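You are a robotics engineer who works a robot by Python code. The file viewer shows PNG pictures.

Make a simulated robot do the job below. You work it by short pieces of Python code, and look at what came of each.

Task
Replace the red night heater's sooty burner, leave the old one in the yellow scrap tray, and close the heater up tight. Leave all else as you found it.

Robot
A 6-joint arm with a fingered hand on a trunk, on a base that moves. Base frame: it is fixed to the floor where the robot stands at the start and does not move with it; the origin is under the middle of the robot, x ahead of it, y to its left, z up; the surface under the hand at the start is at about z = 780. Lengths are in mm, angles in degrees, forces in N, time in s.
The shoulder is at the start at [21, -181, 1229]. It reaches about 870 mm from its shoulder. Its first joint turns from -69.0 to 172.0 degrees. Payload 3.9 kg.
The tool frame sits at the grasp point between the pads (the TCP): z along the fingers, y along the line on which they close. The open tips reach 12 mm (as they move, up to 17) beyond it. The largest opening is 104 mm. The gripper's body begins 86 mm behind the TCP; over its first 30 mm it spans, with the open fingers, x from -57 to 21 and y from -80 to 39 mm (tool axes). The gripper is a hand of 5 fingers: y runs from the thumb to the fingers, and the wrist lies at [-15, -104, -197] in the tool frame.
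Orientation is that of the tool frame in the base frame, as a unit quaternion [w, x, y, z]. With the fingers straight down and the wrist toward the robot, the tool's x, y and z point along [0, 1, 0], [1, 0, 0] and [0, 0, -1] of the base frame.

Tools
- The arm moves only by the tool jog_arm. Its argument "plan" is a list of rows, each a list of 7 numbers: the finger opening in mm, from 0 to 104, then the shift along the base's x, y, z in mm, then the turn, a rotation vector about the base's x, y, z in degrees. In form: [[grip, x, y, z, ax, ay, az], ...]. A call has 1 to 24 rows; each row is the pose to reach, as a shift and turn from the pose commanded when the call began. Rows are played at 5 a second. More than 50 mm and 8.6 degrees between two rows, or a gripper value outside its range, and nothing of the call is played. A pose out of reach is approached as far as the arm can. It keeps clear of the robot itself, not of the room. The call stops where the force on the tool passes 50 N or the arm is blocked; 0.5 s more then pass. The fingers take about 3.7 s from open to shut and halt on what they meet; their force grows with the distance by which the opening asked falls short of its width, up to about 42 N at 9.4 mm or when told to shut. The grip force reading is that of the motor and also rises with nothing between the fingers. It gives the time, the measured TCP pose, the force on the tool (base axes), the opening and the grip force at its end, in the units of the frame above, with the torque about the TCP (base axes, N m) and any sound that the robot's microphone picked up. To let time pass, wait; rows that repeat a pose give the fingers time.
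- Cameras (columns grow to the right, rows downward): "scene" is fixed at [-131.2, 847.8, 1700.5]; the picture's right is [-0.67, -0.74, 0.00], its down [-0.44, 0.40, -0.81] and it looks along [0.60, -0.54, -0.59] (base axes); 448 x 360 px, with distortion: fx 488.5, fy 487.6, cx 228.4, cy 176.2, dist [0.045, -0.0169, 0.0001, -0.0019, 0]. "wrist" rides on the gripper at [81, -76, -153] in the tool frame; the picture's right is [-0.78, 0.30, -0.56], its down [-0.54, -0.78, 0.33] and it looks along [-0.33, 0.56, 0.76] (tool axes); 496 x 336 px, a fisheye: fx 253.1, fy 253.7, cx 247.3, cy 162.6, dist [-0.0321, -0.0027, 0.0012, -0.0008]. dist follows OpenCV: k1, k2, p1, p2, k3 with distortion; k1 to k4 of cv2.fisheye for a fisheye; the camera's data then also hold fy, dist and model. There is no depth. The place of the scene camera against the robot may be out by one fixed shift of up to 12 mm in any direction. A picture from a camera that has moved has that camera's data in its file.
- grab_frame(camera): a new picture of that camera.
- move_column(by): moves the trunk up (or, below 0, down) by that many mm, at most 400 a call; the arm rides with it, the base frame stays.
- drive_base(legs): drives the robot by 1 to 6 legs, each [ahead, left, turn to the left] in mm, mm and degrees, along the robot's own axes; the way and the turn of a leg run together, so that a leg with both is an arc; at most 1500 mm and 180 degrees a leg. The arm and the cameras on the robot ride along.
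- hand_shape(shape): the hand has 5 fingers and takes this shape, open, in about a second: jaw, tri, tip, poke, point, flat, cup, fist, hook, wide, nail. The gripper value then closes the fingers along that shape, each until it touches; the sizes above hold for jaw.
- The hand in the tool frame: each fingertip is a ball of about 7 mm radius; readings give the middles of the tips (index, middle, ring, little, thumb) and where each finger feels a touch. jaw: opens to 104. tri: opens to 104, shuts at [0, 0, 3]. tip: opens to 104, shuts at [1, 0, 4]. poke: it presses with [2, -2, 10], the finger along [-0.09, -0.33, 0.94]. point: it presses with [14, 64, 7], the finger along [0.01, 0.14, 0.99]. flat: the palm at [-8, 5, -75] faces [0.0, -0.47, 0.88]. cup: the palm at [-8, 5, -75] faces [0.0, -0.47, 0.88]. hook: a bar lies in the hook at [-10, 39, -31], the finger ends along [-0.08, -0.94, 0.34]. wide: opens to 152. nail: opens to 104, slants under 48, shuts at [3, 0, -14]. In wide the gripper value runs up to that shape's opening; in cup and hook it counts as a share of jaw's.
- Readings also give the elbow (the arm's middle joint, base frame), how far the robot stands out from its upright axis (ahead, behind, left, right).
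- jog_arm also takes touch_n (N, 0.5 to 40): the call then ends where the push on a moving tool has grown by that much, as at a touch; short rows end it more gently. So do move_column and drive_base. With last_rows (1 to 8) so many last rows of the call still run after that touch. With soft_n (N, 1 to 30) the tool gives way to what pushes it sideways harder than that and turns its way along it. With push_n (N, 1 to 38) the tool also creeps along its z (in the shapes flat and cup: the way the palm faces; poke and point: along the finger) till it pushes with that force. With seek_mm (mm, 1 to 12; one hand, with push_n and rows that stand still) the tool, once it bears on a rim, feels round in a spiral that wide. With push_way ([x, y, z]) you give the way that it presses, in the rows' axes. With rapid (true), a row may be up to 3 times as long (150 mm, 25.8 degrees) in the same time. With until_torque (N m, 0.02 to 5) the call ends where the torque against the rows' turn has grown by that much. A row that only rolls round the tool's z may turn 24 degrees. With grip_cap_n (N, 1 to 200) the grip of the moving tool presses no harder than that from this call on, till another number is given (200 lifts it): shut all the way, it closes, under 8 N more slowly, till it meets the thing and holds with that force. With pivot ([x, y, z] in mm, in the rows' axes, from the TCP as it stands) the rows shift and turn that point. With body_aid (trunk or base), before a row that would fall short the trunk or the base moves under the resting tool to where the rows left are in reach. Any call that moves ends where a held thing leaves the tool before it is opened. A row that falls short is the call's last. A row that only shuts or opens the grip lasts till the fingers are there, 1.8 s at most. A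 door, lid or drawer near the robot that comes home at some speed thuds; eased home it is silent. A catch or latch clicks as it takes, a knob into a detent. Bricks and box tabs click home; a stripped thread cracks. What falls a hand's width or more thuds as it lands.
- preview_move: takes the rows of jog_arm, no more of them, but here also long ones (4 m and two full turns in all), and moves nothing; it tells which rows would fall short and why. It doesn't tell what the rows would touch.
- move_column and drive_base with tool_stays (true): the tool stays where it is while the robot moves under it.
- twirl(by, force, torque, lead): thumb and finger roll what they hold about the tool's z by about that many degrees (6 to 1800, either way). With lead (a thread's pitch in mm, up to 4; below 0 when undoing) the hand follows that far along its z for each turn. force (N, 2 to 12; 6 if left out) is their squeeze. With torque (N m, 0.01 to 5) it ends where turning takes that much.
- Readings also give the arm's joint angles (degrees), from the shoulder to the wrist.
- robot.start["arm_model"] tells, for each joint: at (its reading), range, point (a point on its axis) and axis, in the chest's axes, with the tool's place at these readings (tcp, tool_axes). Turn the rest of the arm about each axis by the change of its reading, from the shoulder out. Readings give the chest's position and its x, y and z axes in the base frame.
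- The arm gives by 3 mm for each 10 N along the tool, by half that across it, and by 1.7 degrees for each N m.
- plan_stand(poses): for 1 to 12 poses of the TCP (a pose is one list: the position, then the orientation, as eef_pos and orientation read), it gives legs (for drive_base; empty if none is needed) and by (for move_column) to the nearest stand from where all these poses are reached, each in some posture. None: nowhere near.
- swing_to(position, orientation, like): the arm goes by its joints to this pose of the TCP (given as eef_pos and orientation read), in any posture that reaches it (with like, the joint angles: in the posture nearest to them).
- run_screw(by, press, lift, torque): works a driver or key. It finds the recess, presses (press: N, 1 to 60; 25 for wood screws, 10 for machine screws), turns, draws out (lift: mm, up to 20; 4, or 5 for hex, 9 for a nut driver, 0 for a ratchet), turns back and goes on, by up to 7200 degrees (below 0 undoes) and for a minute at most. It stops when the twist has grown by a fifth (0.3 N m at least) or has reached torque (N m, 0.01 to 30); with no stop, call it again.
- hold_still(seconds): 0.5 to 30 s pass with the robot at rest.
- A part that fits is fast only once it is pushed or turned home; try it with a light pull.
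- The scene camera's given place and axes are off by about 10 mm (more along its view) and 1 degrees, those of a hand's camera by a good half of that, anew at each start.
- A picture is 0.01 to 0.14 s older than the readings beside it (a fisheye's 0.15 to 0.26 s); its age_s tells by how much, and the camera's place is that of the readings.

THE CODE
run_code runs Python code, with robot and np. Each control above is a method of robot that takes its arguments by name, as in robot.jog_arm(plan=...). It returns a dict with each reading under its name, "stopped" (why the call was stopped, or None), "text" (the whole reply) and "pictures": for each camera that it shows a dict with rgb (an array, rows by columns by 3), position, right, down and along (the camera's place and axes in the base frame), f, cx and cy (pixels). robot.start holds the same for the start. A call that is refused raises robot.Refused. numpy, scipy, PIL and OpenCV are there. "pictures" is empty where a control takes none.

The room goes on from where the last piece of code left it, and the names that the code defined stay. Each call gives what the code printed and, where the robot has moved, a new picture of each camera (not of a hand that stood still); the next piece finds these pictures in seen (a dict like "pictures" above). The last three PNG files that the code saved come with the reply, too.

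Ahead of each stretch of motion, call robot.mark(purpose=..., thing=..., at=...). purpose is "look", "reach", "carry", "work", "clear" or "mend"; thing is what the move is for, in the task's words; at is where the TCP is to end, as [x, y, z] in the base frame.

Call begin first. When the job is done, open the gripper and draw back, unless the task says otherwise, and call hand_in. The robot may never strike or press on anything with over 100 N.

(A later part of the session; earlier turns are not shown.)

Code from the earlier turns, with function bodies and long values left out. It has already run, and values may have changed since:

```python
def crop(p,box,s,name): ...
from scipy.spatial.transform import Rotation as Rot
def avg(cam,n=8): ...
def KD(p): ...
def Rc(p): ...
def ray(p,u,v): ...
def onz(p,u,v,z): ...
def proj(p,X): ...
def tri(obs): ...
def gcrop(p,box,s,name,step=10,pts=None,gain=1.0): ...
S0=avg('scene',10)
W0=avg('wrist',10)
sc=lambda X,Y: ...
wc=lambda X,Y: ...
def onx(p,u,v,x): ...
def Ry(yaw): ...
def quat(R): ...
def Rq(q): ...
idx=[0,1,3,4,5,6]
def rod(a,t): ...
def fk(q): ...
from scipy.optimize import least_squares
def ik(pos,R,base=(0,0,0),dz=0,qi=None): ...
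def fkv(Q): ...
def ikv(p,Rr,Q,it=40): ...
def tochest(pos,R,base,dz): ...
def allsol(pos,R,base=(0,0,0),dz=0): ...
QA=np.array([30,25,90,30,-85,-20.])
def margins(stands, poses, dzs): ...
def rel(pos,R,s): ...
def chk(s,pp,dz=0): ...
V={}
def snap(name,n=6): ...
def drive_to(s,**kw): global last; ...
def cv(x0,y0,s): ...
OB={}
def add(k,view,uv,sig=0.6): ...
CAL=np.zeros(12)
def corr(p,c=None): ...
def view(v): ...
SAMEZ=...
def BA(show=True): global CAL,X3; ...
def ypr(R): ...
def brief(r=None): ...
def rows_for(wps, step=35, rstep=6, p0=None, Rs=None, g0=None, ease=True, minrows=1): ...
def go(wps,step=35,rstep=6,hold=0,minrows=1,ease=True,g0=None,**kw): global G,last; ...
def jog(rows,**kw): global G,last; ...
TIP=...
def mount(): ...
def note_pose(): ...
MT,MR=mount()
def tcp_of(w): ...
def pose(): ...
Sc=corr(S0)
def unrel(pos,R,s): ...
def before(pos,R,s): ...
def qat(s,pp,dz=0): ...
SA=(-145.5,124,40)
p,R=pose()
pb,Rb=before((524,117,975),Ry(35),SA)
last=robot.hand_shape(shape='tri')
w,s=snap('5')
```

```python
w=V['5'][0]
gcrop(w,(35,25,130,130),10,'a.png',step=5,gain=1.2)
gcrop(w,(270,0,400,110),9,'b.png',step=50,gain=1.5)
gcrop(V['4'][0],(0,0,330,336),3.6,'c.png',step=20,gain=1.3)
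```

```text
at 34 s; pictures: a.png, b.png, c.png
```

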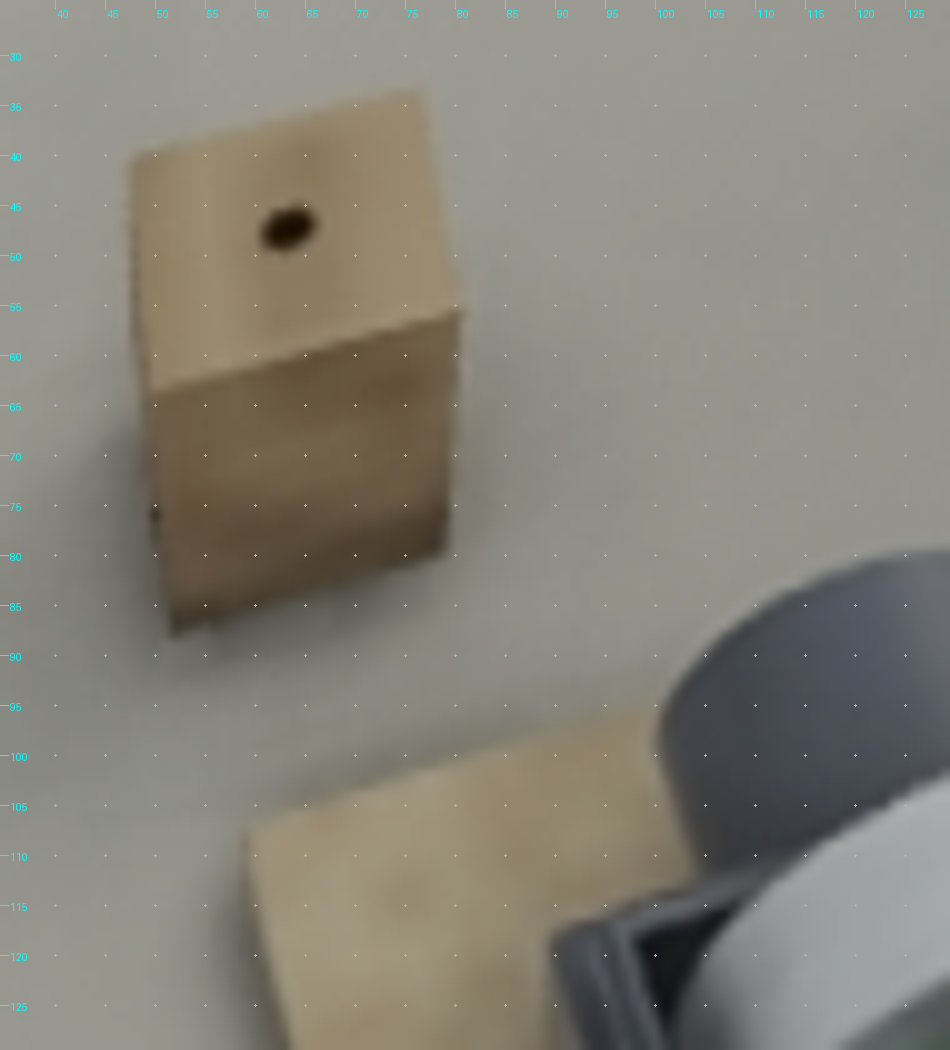

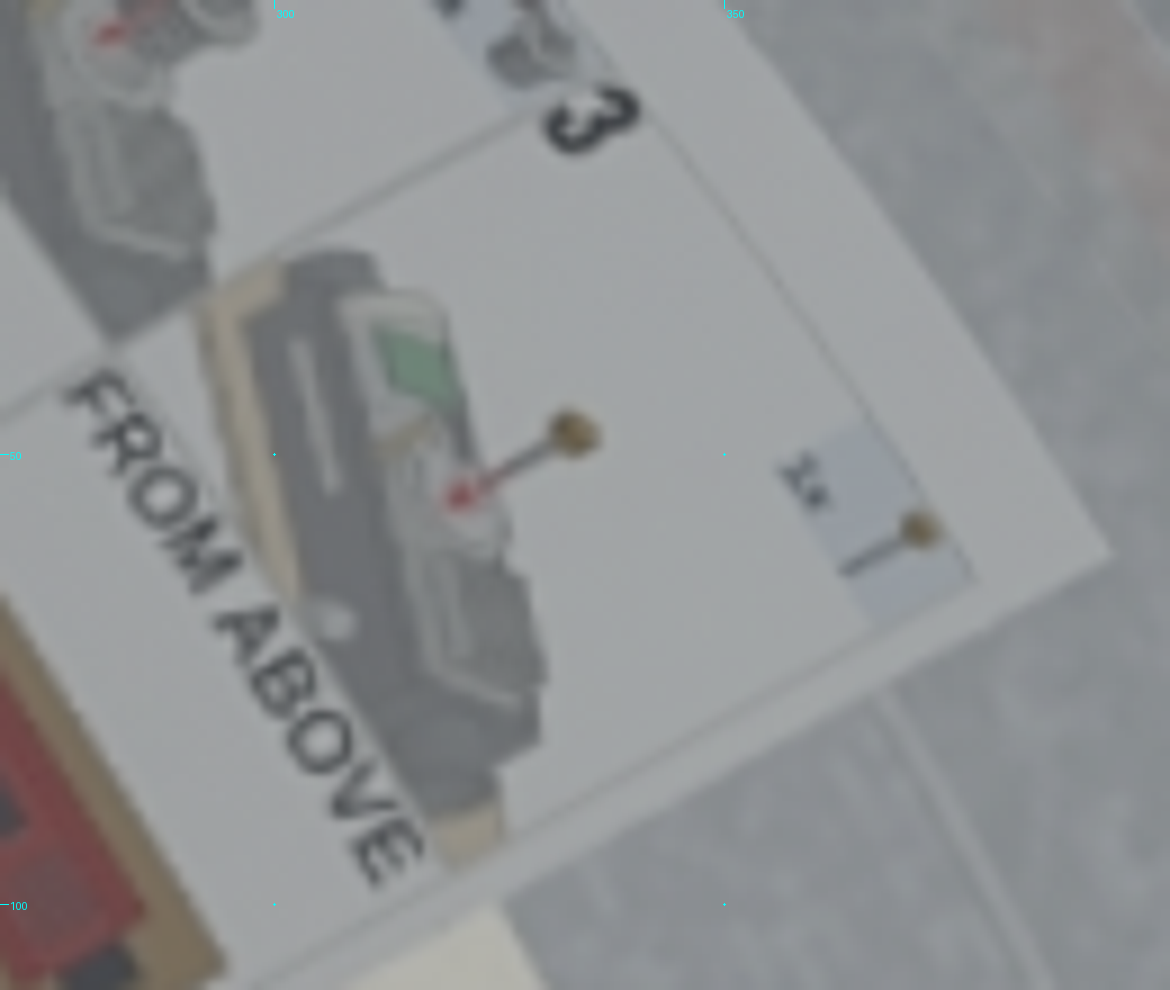

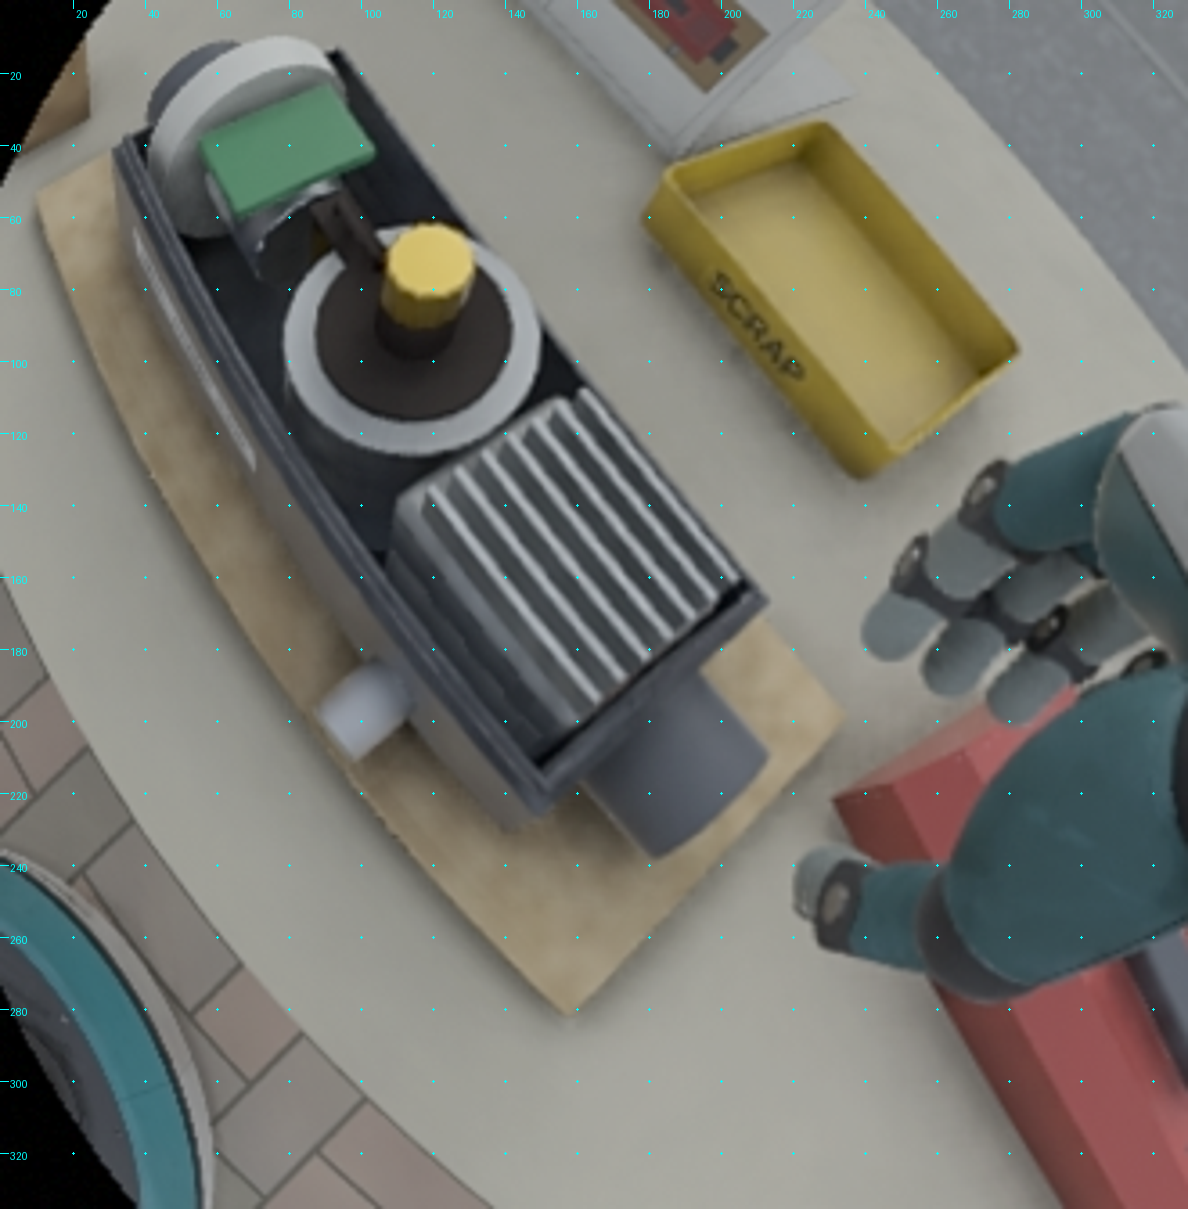

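```python
from scipy.ndimage import map_coordinates, gaussian_filter
def fuse(w):
    # average camera-derived pose with the eef reading
    if 'fused' in w: return
    p,R=tcp_of(w); p=(p+w['tcp'])/2; R=Rot.from_matrix([R,w['R']]).mean().as_matrix()
    w['raw']=(w['position'],Rc(w),w['tcp'],w['R']); w['tcp'],w['R']=p,R; w['position']=p+R@MT; w['right'],w['down'],w['along']=(R@MR).T; w['fused']=1
for k in V: fuse(V[k][0])
_snap=snap
def snap(name,n=6):
    w,s=_snap(name,n); fuse(w); return w,s
DV={}
def cam(v,c=None,d=None):
    if v=='S': return corr(S0,c)
    w=dict(V[v][0]); d=DV.get(v,np.zeros(6)) if d is None else d
    R=Rot.from_rotvec(np.radians(d[3:])).as_matrix()@w['R']; p=w['tcp']+d[:3]
    w['tcp'],w['R']=p,R; w['position']=p+R@MT; w['right'],w['down'],w['along']=(R@MR).T
    return corr(w,c)
ZC=[('sl6f',930,0.7)]
def BA(show=()):
    global CAL,X3
    ks=[k for k in OB if len(OB[k])>1]
    vs=sorted({v for k in ks for v in OB[k]}); wv=[v for v in vs if v!='S']; n0=12+6*len(wv)
    x0=np.concatenate([CAL]+[DV.get(v,np.zeros(6)) for v in wv]+[tri([(cam(v),*o[0]) for v,o in OB[k].items()])[0] for k in ks])
    by={v:[(i,*OB[k][v]) for i,k in enumerate(ks) if v in OB[k]] for v in vs}
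    def f(x,det=False):
        c=x[:12];D=x[12:n0].reshape(-1,6);X=x[n0:].reshape(-1,3); r=[c/np.array([3.5,3.5,4,.4,.4,.4,8,8,12,.7,.7,.7]),(D/[.5,.5,.5,.08,.08,.08]).ravel()]
        for v in vs:
            e=proj(cam(v,c,None if v=='S' else D[wv.index(v)]),X[[o[0] for o in by[v]]])-np.array([o[1] for o in by[v]])
            if det: print(v,'rms %.2f'%np.sqrt((e**2).mean()),[(ks[o[0]],ee.round(1)) for o,ee in zip(by[v],e) if np.abs(ee).max()>2*o[2]],'' if v=='S' else D[wv.index(v)].round(2).tolist())
            r.append((e/np.array([o[2] for o in by[v]])[:,None]).ravel())
        e=proj(corr(W0,c),np.array([t[0] for t in TIP])@W0['R'].T+W0['tcp'])-np.array([t[1] for t in TIP])
        r.append((e/np.array([t[2] for t in TIP])[:,None]).ravel())
        for g in SAMEZ:
            z=X[[ks.index(k) for k in g],2]; r.append((z-z.mean())/.3)
        r.append([(X[ks.index(k),2]-z)/s for k,z,s in ZC])
        return np.concatenate(r)
    s=least_squares(f,x0,loss='soft_l1',f_scale=2,max_nfev=12); CAL=s.x[:12]; X3=dict(zip(ks,s.x[n0:].reshape(-1,3)))
    for v,d in zip(wv,s.x[12:n0].reshape(-1,6)): DV[v]=d
    sd=np.sqrt(np.diag(np.linalg.inv(s.jac.T@s.jac)))
    print('CAL',CAL.round(2).tolist(),'sd',sd[:6].round(2).tolist()); f(s.x,True)
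    for i,k in enumerate(ks):
        if show is True or k in show: print(k,X3[k],sd[n0+3*i:n0+3+3*i])
a5=cv(60,110,4.5);b5=cv(35,25,10);c4=cv(0,0,3.6);s6=cv(175,130,6)
add('hole','5',b5(288,229),.4);add('hole','S',sc(163,963),.4)
for k,a,b in (('bk_nl',(129,156),(157,1047)),('bk_fl',(423,86),(55,968)),('bk_fr',(464,309),(174,881)),('bk_nr',(149,392),(274,967))): add(k,'5',b5(*a));add(k,'S',sc(*b),.8)
SAMEZ.append(['hole','bk_nl','bk_fl','bk_fr','bk_nr'])
add('board_nl','5',b5(245,829));add('board_nl','4',c4(36,196));add('board_nr','4',c4(568,1016));add('board_fr','4',c4(846,717))
for k,a,b,c in (('g_nl',(288,104),(199,143),None),('g_fl',(487,35),(329,85),None),('g_fr',(561,189),(377,150),(393,516)),('g_nr',(358,268),(240,211),(489,591))):
    add(k,'5',a5(*a));add(k,'4',c4(*b))
    if c: add(k,'S',s6(*c))
add('knob','5',a5(681,511),.4);add('knob','4',c4(431,260),.4);add('knob','S',(271,196.2),.4)
add('flange','5',a5(614,527),.5);add('flange','4',c4(414,334),.7);add('flange','S',(270.5,207),.5)
BA(True)
```

```text
CAL [1.43, -0.67, 3.53, -0.69, -0.08, 0.09, -0.45, 2.73, -4.34, -0.01, -0.26, 0.15] sd [0.73, 0.68, 0.97, 0.17, 0.17, 0.1]
0 rms 0.25 [] [0.12, 0.09, 0.03, 0.01, 0.0, -0.02]
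1 rms 0.23 [] [-0.02, -0.04, -0.06, -0.01, 0.0, 0.01]
2 rms 0.24 [] [-0.46, 0.32, 0.15, 0.02, 0.02, -0.01]
3 rms 0.24 [] [0.08, -0.39, -0.06, -0.0, 0.0, 0.01]
4 rms 0.17 [] [-0.08, -0.05, -0.09, -0.0, 0.0, 0.0]
5 rms 0.17 [] [0.35, 0.05, 0.11, -0.01, -0.02, -0.0]
S rms 0.26 [] 
board_nr [432.1 -93.3 789.5] [0.9 0.9 1.2]
top_fr [557.  -29.5 929.8] [1.1 1.3 0.7]
top_nr [486.3 -28.  929.8] [0.7 1.  0.7]
sh_nr [464.  -29.2 905.2] [0.8 1.1 1.1]
cb_nr [465.  -27.4 854.2] [1.2 1.4 1.9]
bb_nr [464.8 -28.3 793.8] [1.3 1.5 2.2]
tray_nr [712.  -20.4 818.4] [2.1 1.8 3. ]
tray_fr [845.3 -19.7 821.3] [3.7 2.4 4.2]
tray_nl [712.5 162.6 818.7] [3.1 2.  3.8]
burner [ 836.1 -164.3  847.8] [2.2 1.1 2.5]
board_fr [611.3 -94.8 789.5] [1.1 1.  1.2]
board_nl [436.7 345.  789.5] [1.  1.1 1.2]
board_fl [615.6 343.7 789.5] [1.6 1.4 1.2]
top_nl [489.  277.9 929.8] [0.8 0.8 0.7]
top_fl [560.6 277.8 929.8] [0.9 0.9 0.7]
sh_fl [583.4 277.9 904.9] [1.4 1.  2. ]
sh_nl [466.8 278.6 906.4] [0.9 0.9 1.8]
sl1f [552.8 259.  929.8] [0.9 0.8 0.7]
sl1n [496.4 259.3 929.8] [0.8 0.8 0.7]
sl6f [552.2 199.  929.9] [0.8 0.7 0.6]
sl6n [495.6 199.2 929.8] [0.8 0.7 0.7]
h_fl [537.1 172.2 944. ] [1.8 1.3 2.7]
h_fr [536.8  75.6 944. ] [2.1 2.3 2.7]
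h_nr [512.   76.3 944. ] [1.9 2.3 2.7]
h_nl [512.2 173.6 944. ] [1.5 1.3 2.7]
hole [456.3 414.7 840.6] [1.2 1.3 1.3]
bk_nl [431.9 438.7 840.7] [1.4 1.7 1.3]
bk_fl [481.  439.7 840.6] [1.4 1.8 1.3]
bk_fr [480.7 389.9 840.6] [1.3 1.5 1.3]
bk_nr [431.2 390.  840.7] [1.3 1.5 1.3]
g_nl [495.7 240.1 872.1] [1.3 1.7 2.9]
g_fl [554.8 241.7 872.2] [1.9 1.8 3.1]
g_fr [553.1 194.2 876.1] [1.2 0.9 1.7]
g_nr [495.2 195.1 874.9] [1.  0.9 1.7]
knob [522.1 114.2 915.7] [0.9 0.6 1.2]
flange [522.8 114.2 877.7] [1.  0.7 1.7]
at 34 s; pictures: none, as the robot has not moved
```

```python
PY=35
KN=np.array([522.4,114.2,915.7])
tgt=np.array([KN[0],KN[1],910.5])-Ry(PY)@np.array([-1,-0.5,0])
go([(tgt,Ry(PY),40)],step=9,g0=50,hold=2)
w,s=snap('pin_pre'); print(w['tcp'])
jog([[0,0,0,0,0,0,0]]*2,grip_cap_n=18)
w,s=snap('pin_grip'); print(w['tcp'])
gcrop(V['pin_pre'][0],(150,130,310,290),6,'a.png',gain=1.4)
gcrop(w,(150,130,310,290),6,'b.png',gain=1.4)
```

```text
time: 38.6; eef_pos: [522.7, 117.2, 909.6]; force: [0.1, -0.1, -0.9]; mean force: [0.23, 0.37, -0.38]; wrist_torque: [0.0, 0.0, 0.0]; gripper_width: 40.3; grasp_force: 0.1; fingertips: [[9.3, 27.1, 4.1], [-9.6, 26.9, 3.7], [-25.1, -7.9, -54.9], [-37.7, -8.5, -61.4], [0.4, -27.3, 3.1]]; joint angles: [15.5, 42.7, 0.0, 104.5, 36.4, -77.8, 14.8]; joints allow a turn about the tool's z of: [100.0, -90.0] | yaw,tilt (34.97, [-0.3, 0.16]) | stopped: None
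[522.4 117.1 909.7]
time: 41.3; eef_pos: [522.6, 116.9, 909.5]; force: [-1.7, -0.1, 0.8]; mean force: [-0.4, -0.27, 0.07]; wrist_torque: [-0.02, 0.04, 0.05]; gripper_width: 18.3; grasp_force: 18.2; fingertips: [[9.1, 13.5, 3.0], [-8.9, 16.0, 4.1], [-24.1, -4.8, -64.8], [-36.8, -5.1, -69.2], [-0.1, -19.4, 2.9]]; touch: [[6.3, 9.5, 3.3], [-6.1, 11.2, 3.8], -, -, [-0.4, -13.3, 2.8]]; joint angles: [15.6, 42.6, 0.0, 104.4, 36.4, -77.9, 14.7]; joints allow a turn about the tool's z of: [100.0, -90.0] | yaw,tilt (35.08, [-0.26, 0.0]) | stopped: None
[522.3 116.8 909.6]
at 41 s; pictures: scene, wrist, a.png, b.png
```

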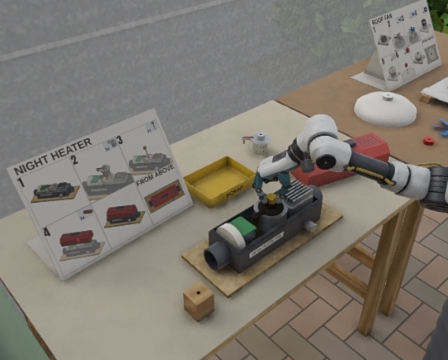

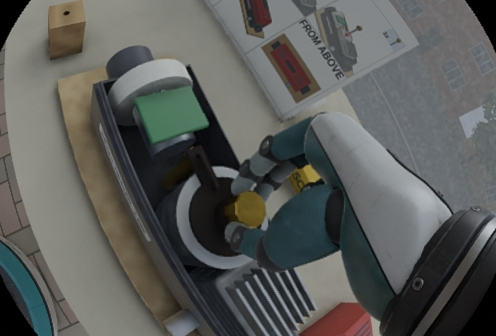

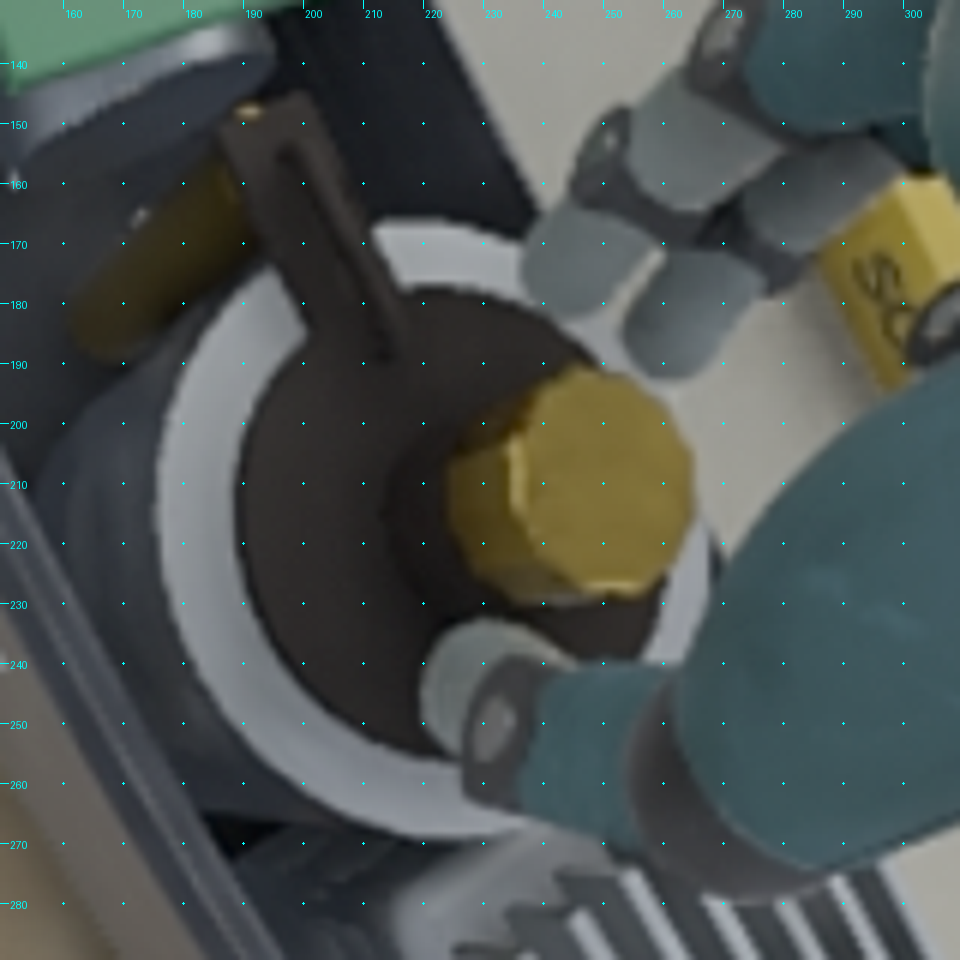

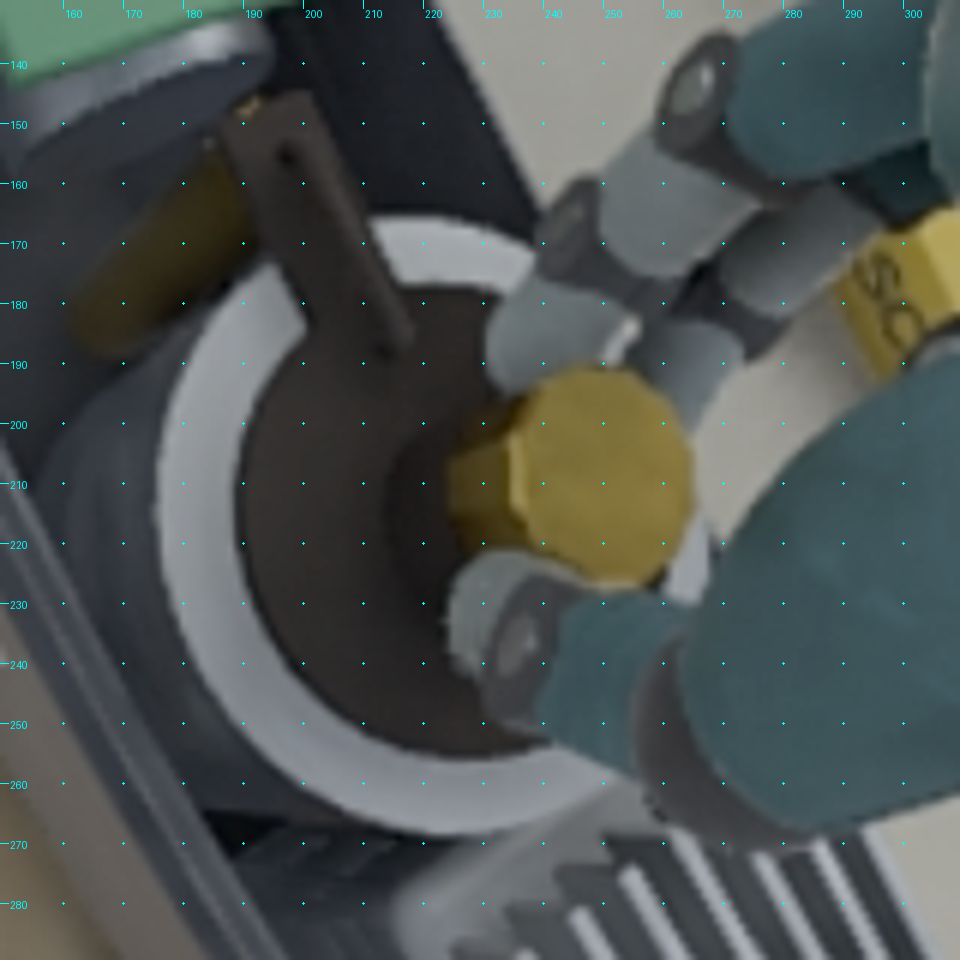

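```python
PIN_GRIP=pose()
robot.mark(purpose='work',thing="glow pin in the sooty burner",at=[522,117,925])
jog([[0,0,0,z,0,0,0] for z in (1,2.5,4,6,8,10,12,15)])
w,s=snap('pin_up1'); print(w['tcp'])
gcrop(w,(150,130,310,290),6,'b.png',gain=1.4)
gcrop(s,(240,170,300,230),14,'a.png',step=5,gain=1.6)
```

```text
time: 43.4; eef_pos: [521.6, 117.3, 925.9]; force: [-1.7, 1.3, -1.8]; wrist_torque: [0.02, -0.01, -0.01]; gripper_width: 16.0; grasp_force: 18.1; fingertips: [[7.8, 9.9, 1.9], [-8.3, 14.9, 3.9], [-25.0, -4.3, -66.1], [-36.8, -6.0, -70.9], [1.0, -12.1, 2.2]]; touch: [[4.3, 10.4, 10.7], [-4.4, 12.0, 11.6], -, -, [-1.9, -14.7, 10.4]]; joint angles: [16.2, 44.0, 0.0, 105.9, 37.5, -79.1, 15.9]; joints allow a turn about the tool's z of: [100.0, -90.0] | yaw,tilt (35.13, [0.11, 0.2]) | stopped: None
[521.8 117.2 925.6]
at 43 s; pictures: scene, wrist, b.png, a.png
```

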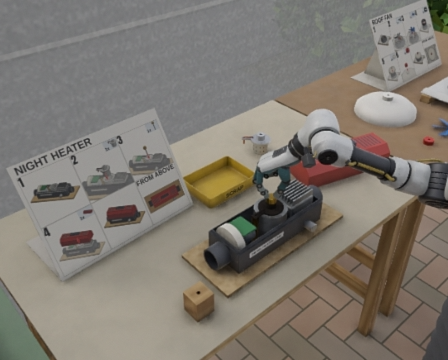

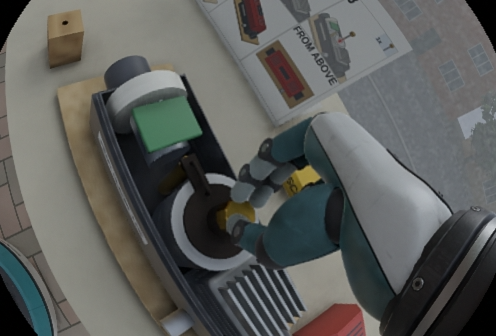

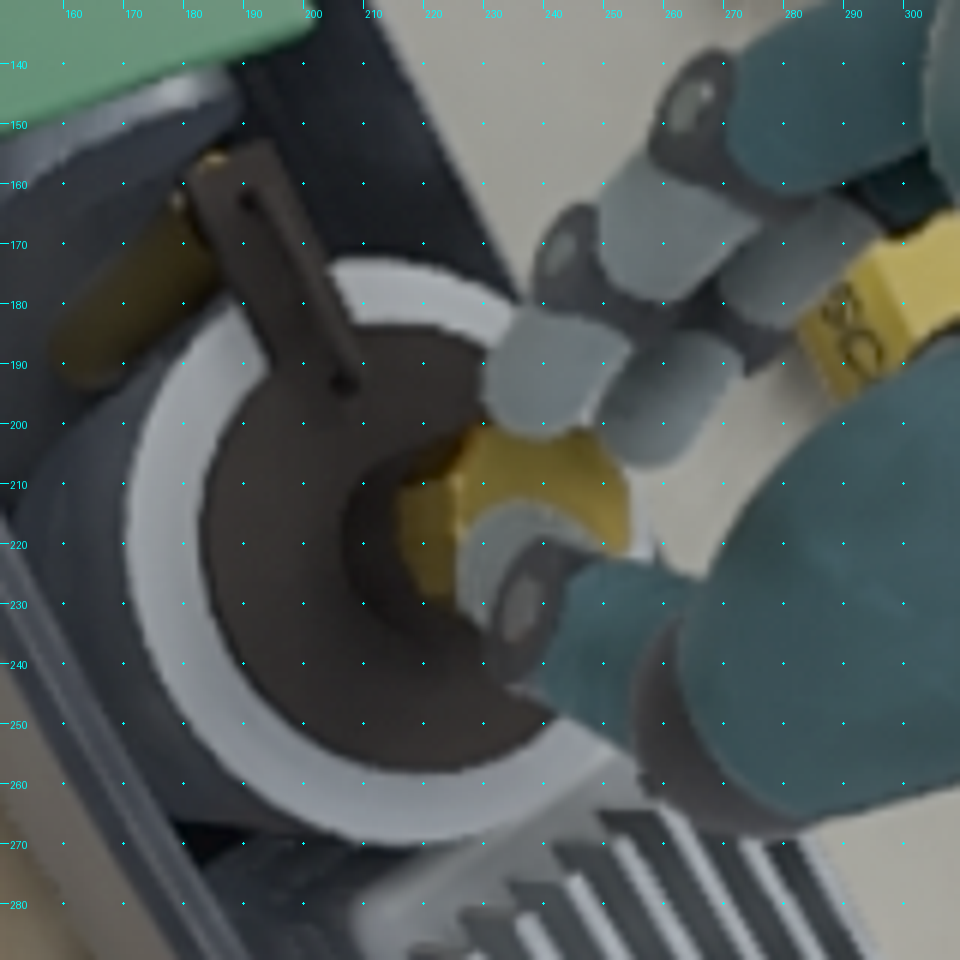

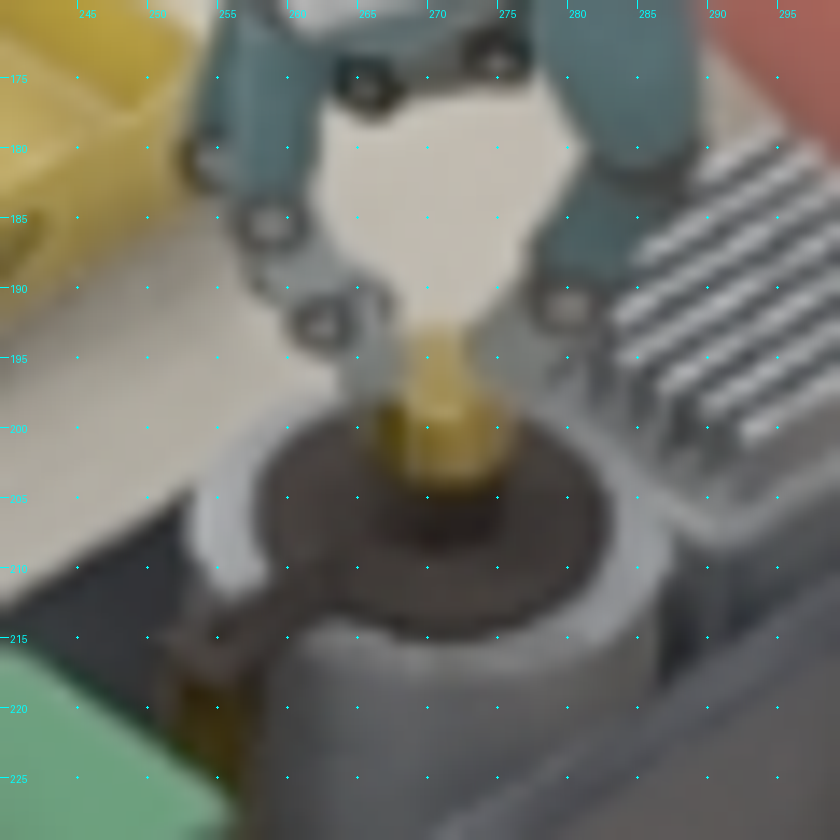

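```python
KN=np.array([522.2,116.2,915.3])
robot.mark(purpose='mend',thing="burner's thumb screw",at=[522,116,908])
jog([[40,0,0,1,0,0,0]])
go([((KN[0]+.3,KN[1]+.3,908.5),Ry(10),40)],step=4,rstep=6,hold=1)
jog([[0,0,0,0,0,0,0]]*2,grip_cap_n=28)
w,s=snap('scr0'); print(w['tcp'])
robot.mark(purpose='work',thing="burner's thumb screw",at=[522,116,908])
jog([[0,0,0,0,0,0,a] for a in (2,4,6,8,10,12,14,16,18)],until_torque=0.6)
w1,s=snap('scr1'); print(w1['tcp'])
gcrop(w,(190,160,290,260),9,'a.png',gain=1.4)
gcrop(w1,(190,160,290,260),9,'b.png',gain=1.4)
```

```text
time: 44.2; eef_pos: [523.6, 116.4, 926.1]; force: [0.6, -0.6, 0.1]; wrist_torque: [0.01, 0.0, -0.04]; gripper_width: 35.5; grasp_force: 0.1; fingertips: [[9.3, 25.8, 3.9], [-8.4, 26.8, 4.3], [-25.8, -5.9, -59.1], [-37.5, -7.5, -63.3], [-0.4, -26.9, 2.9]]; joint angles: [16.5, 44.0, 0.0, 105.7, 37.6, -79.6, 15.7]; joints allow a turn about the tool's z of: [100.0, -90.0] | yaw,tilt (34.97, [-0.1, 0.05]) | stopped: None
time: 45.7; eef_pos: [521.5, 117.4, 909.6]; force: [0.0, 0.6, 0.1]; wrist_torque: [-0.01, -0.03, -0.01]; gripper_width: 40.1; grasp_force: 0.1; fingertips: [[8.2, 26.9, 4.9], [-8.4, 26.8, 4.3], [-24.9, -6.5, -55.4], [-36.3, -8.1, -61.5], [0.0, -28.4, 3.1]]; joint angles: [18.5, 31.7, 0.0, 104.4, 12.8, -87.8, 33.5]; joints allow a turn about the tool's z of: [80.0, -110.0] | yaw,tilt (9.98, [-0.01, 0.16]) | stopped: None
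time: 47.7; eef_pos: [521.2, 117.1, 909.5]; force: [-0.9, 0.7, 0.2]; mean force: [-0.04, -0.07, 0.06]; wrist_torque: [0.01, -0.01, -0.02]; gripper_width: 18.0; grasp_force: 25.2; fingertips: [[9.3, 15.5, 2.7], [-9.2, 18.4, 4.3], [-25.2, -7.0, -61.3], [-35.8, -8.1, -67.2], [-0.4, -16.5, 2.3]]; touch: [[7.0, 12.1, 3.2], [-6.9, 14.2, 3.9], -, -, [0.3, -12.0, 3.4]]; joint angles: [18.5, 31.7, 0.0, 104.5, 12.8, -87.8, 33.3]; joints allow a turn about the tool's z of: [80.0, -110.0] | yaw,tilt (10.3, [-0.09, 0.07]) | stopped: None
[521.1 117.  909.2]
time: 49.8; eef_pos: [521.6, 114.8, 909.2]; force: [-1.7, -3.6, -0.6]; wrist_torque: [-0.06, 0.07, -0.04]; gripper_width: 16.6; grasp_force: 28.3; fingertips: [[9.3, 15.5, 2.7], [-8.4, 17.1, 4.1], [-25.0, -3.7, -65.2], [-36.5, -6.0, -69.7], [2.5, -17.0, 2.8]]; touch: [[7.3, 11.3, 3.1], [-5.9, 13.1, 4.1], -, -, [1.6, -11.9, 3.6]]; joint angles: [15.6, 39.6, 0.0, 105.3, 28.8, -80.4, 20.9]; joints allow a turn about the tool's z of: [90.0, -100.0] | yaw,tilt (27.74, [0.18, -0.37]) | stopped: None
[521.3 115.  909.1]
at 50 s; pictures: scene, wrist, a.png, b.png
```

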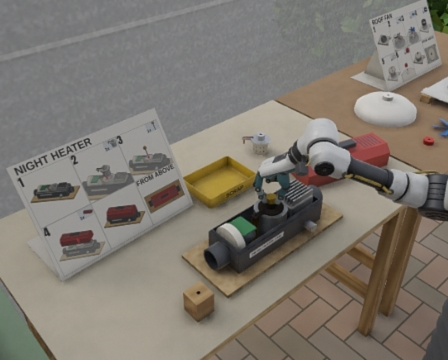

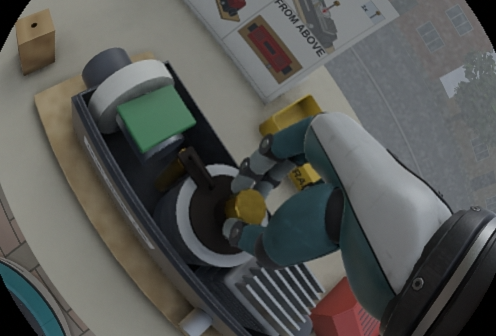

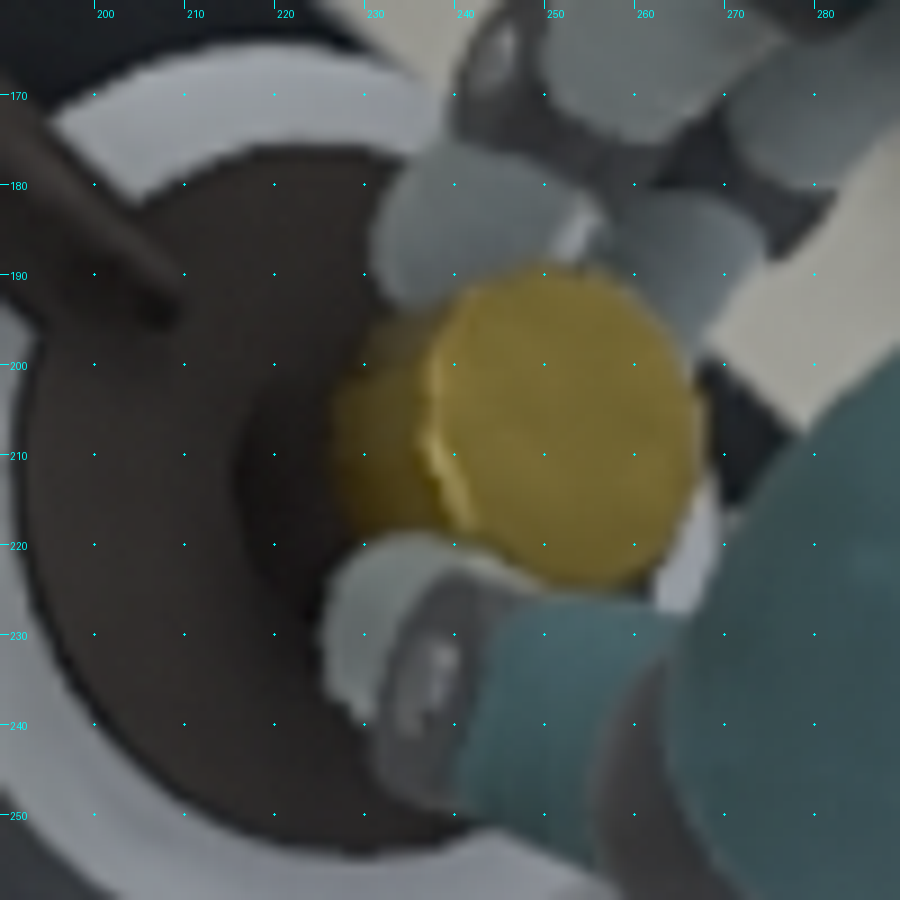

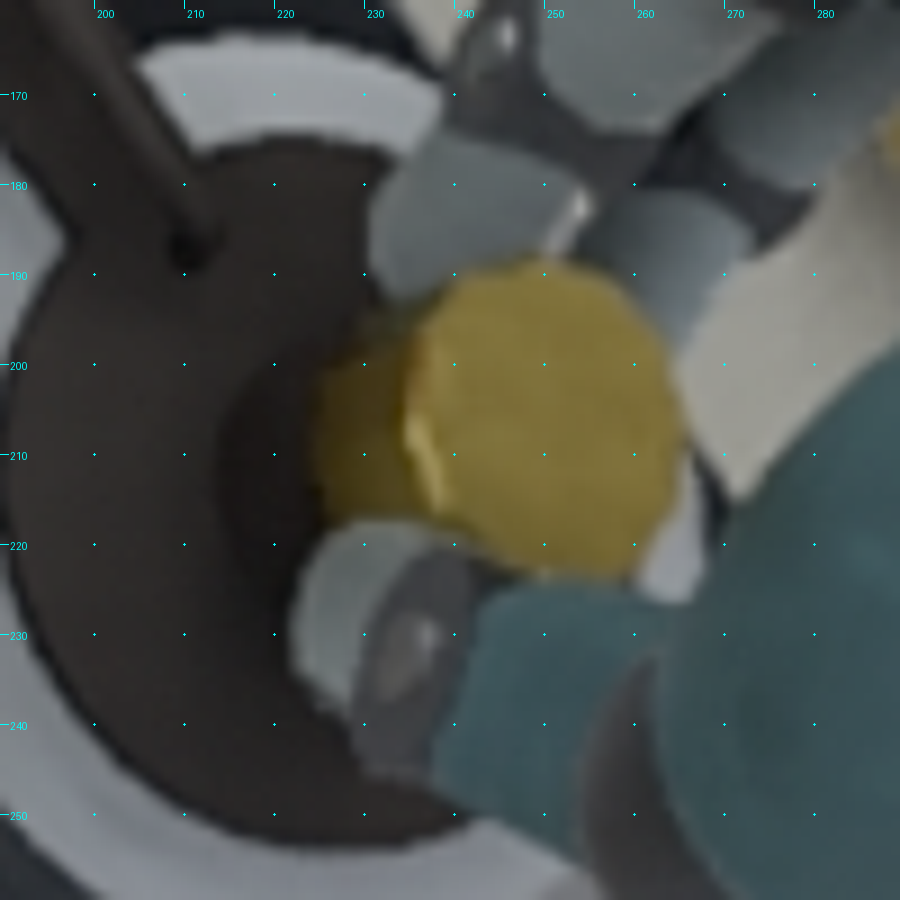

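```python
st=last['robot x, y, heading']
def qpath(pp):
    cp=np.array(last['chest position']);ca=np.array(last['chest axes']).T
    q=np.array(last['joint angles'])[idx][None]
    for v in pp:
        q,e,ps=ikv(ca.T@(np.array(v[:3])-cp),ca.T@Ry(v[3]),q,60); print(v,q[0],e.round(0),'elbow',ca@ps[0,2]+cp)
qpath([(522,116,909,y) for y in range(30,140,15)])
qpath([(522,116,909,y) for y in range(15,-100,-15)])
print(robot.preview_move(plan=[[0,0,0,0,0,0,a] for a in range(12,109,12)])['text'])
print(robot.preview_move(plan=[[0,0,0,0,0,0,-a] for a in range(12,109,12)])['text'])
```

```text
(522, 116, 909, 30) [ 16.   40.3 104.   31.4 -79.   18.6] [0.] elbow [ 196.8 -112.   990.7]
(522, 116, 909, 45) [ 15.9  45.4 101.8  45.6 -74.8   4. ] [0.] elbow [ 207.  -131.6 1010.1]
(522, 116, 909, 60) [ 18.6  47.9  97.3  58.4 -75.  -13.5] [0.] elbow [ 218.7 -134.5 1024.1]
(522, 116, 909, 75) [ 23.8  47.6  90.6  67.9 -80.6 -32.1] [0.] elbow [ 232.2 -121.4 1031.8]
(522, 116, 909, 90) [ 30.8  45.1  82.1  72.4 -89.9 -49.7] [0.] elbow [ 247.4  -95.8 1037.6]
(522, 116, 909, 105) [  38.8   41.5   72.2   71.9 -100.6  -66.6] [0.] elbow [ 263.4  -62.1 1047.2]
(522, 116, 909, 120) [  47.5   37.2   60.7   66.6 -110.8  -83.9] [0.] elbow [ 279.1  -24.2 1064.2]
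(522, 116, 909, 135) [  57.1   32.7   46.4   56.1 -115.  -103.3] [17.] elbow [ 293.4   15.7 1092.5]
(522, 116, 909, 15) [ 18.   33.8 103.7  17.3 -85.1  29.8] [0.] elbow [188.4 -79.3 971.9]
(522, 116, 909, 0) [ 21.2  27.1 101.3   3.8 -91.   39.1] [0.] elbow [182.6 -40.9 959.7]
(522, 116, 909, -15) [ 24.9  21.5  96.8  -8.2 -96.2  48.3] [0.] elbow [180.7  -3.9 956. ]
(522, 116, 909, -30) [  29.    17.3   90.8  -17.9 -100.9   58.4] [0.] elbow [183.4  28.2 959.9]
(522, 116, 909, -45) [  33.5   14.6   83.6  -24.7 -105.9   69.5] [0.] elbow [190.8  54.5 970. ]
(522, 116, 909, -60) [  38.2   13.    75.4  -28.6 -111.    81.7] [0.] elbow [202.   75.6 985.1]
(522, 116, 909, -75) [  43.4   12.3   66.3  -29.4 -115.    94.9] [6.] elbow [ 216.    92.5 1004.7]
(522, 116, 909, -90) [  49.1   12.3   56.5  -27.2 -115.   109.2] [29.] elbow [ 231.9  106.1 1028.9]
would fall short: row 9 (row 9: joint 5 at its end (1 is at the shoulder); short by 2.0 mm and 8.0 degrees; another posture of the arm reaches the last pose; with body_aid the robot looks for a place from which the rows are in reach)
fingertips at the last pose, as now bent (base frame): [[505.0, 120.0, 906.0], [515.0, 133.0, 905.0], [542.0, 131.0, 975.0], [552.0, 138.0, 979.0], [533.0, 103.0, 906.0]]
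would fall short: row 9 (row 9: joint 5 at its end (1 is at the shoulder); short by 1.0 mm and 9.0 degrees; the last pose is in reach with the trunk moved by 50.0 mm; with body_aid the robot looks for a place from which the rows are in reach)
fingertips at the last pose, as now bent (base frame): [[533.0, 103.0, 906.0], [517.0, 98.0, 905.0], [497.0, 116.0, 975.0], [485.0, 116.0, 979.0], [521.0, 133.0, 906.0]]
at 50 s; pictures: scene, wrist
```

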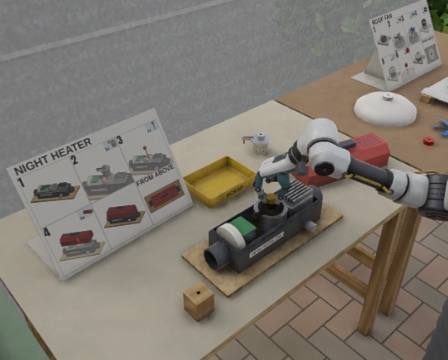

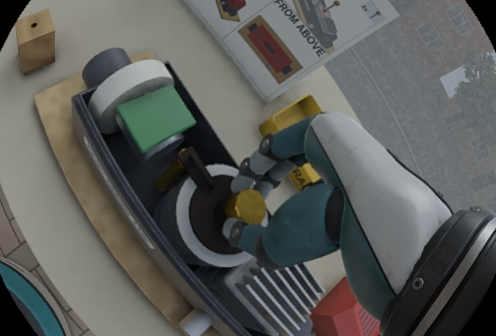

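```python
go([((521.8,116.2,909.4),Ry(50),0),((521.8,116.2,909.8),Ry(100),0),((521.8,116.2,911.5),Ry(110),0)],rstep=7.5,until_torque=0.5,hold=0)
w,s=snap('scr2'); print(w['tcp'])
gcrop(w,(150,130,310,290),6,'b.png',gain=1.4)
gcrop(s,(240,170,300,230),14,'a.png',step=5,gain=1.6)
```

```text
time: 53.1; eef_pos: [522.3, 113.7, 909.6]; force: [-2.7, -6.5, -0.9]; wrist_torque: [-0.08, -0.04, -0.06]; gripper_width: 16.7; grasp_force: 28.1; fingertips: [[9.7, 15.2, 3.0], [-8.4, 17.1, 4.1], [-25.0, -3.7, -65.2], [-36.5, -6.0, -69.7], [1.2, -17.1, 3.6]]; touch: [[7.2, 11.0, 2.4], [-4.9, 13.0, 4.0], -, -, [1.2, -12.5, 2.2]]; joint angles: [40.7, 40.7, 0.0, 70.7, 71.4, -104.4, -70.6]; joints allow a turn about the tool's z of: [180.0, -10.0] | yaw,tilt (109.7, [-0.09, -0.13]) | stopped: None
[522.5 113.9 909.7]
at 53 s; pictures: scene, wrist, b.png, a.png
```

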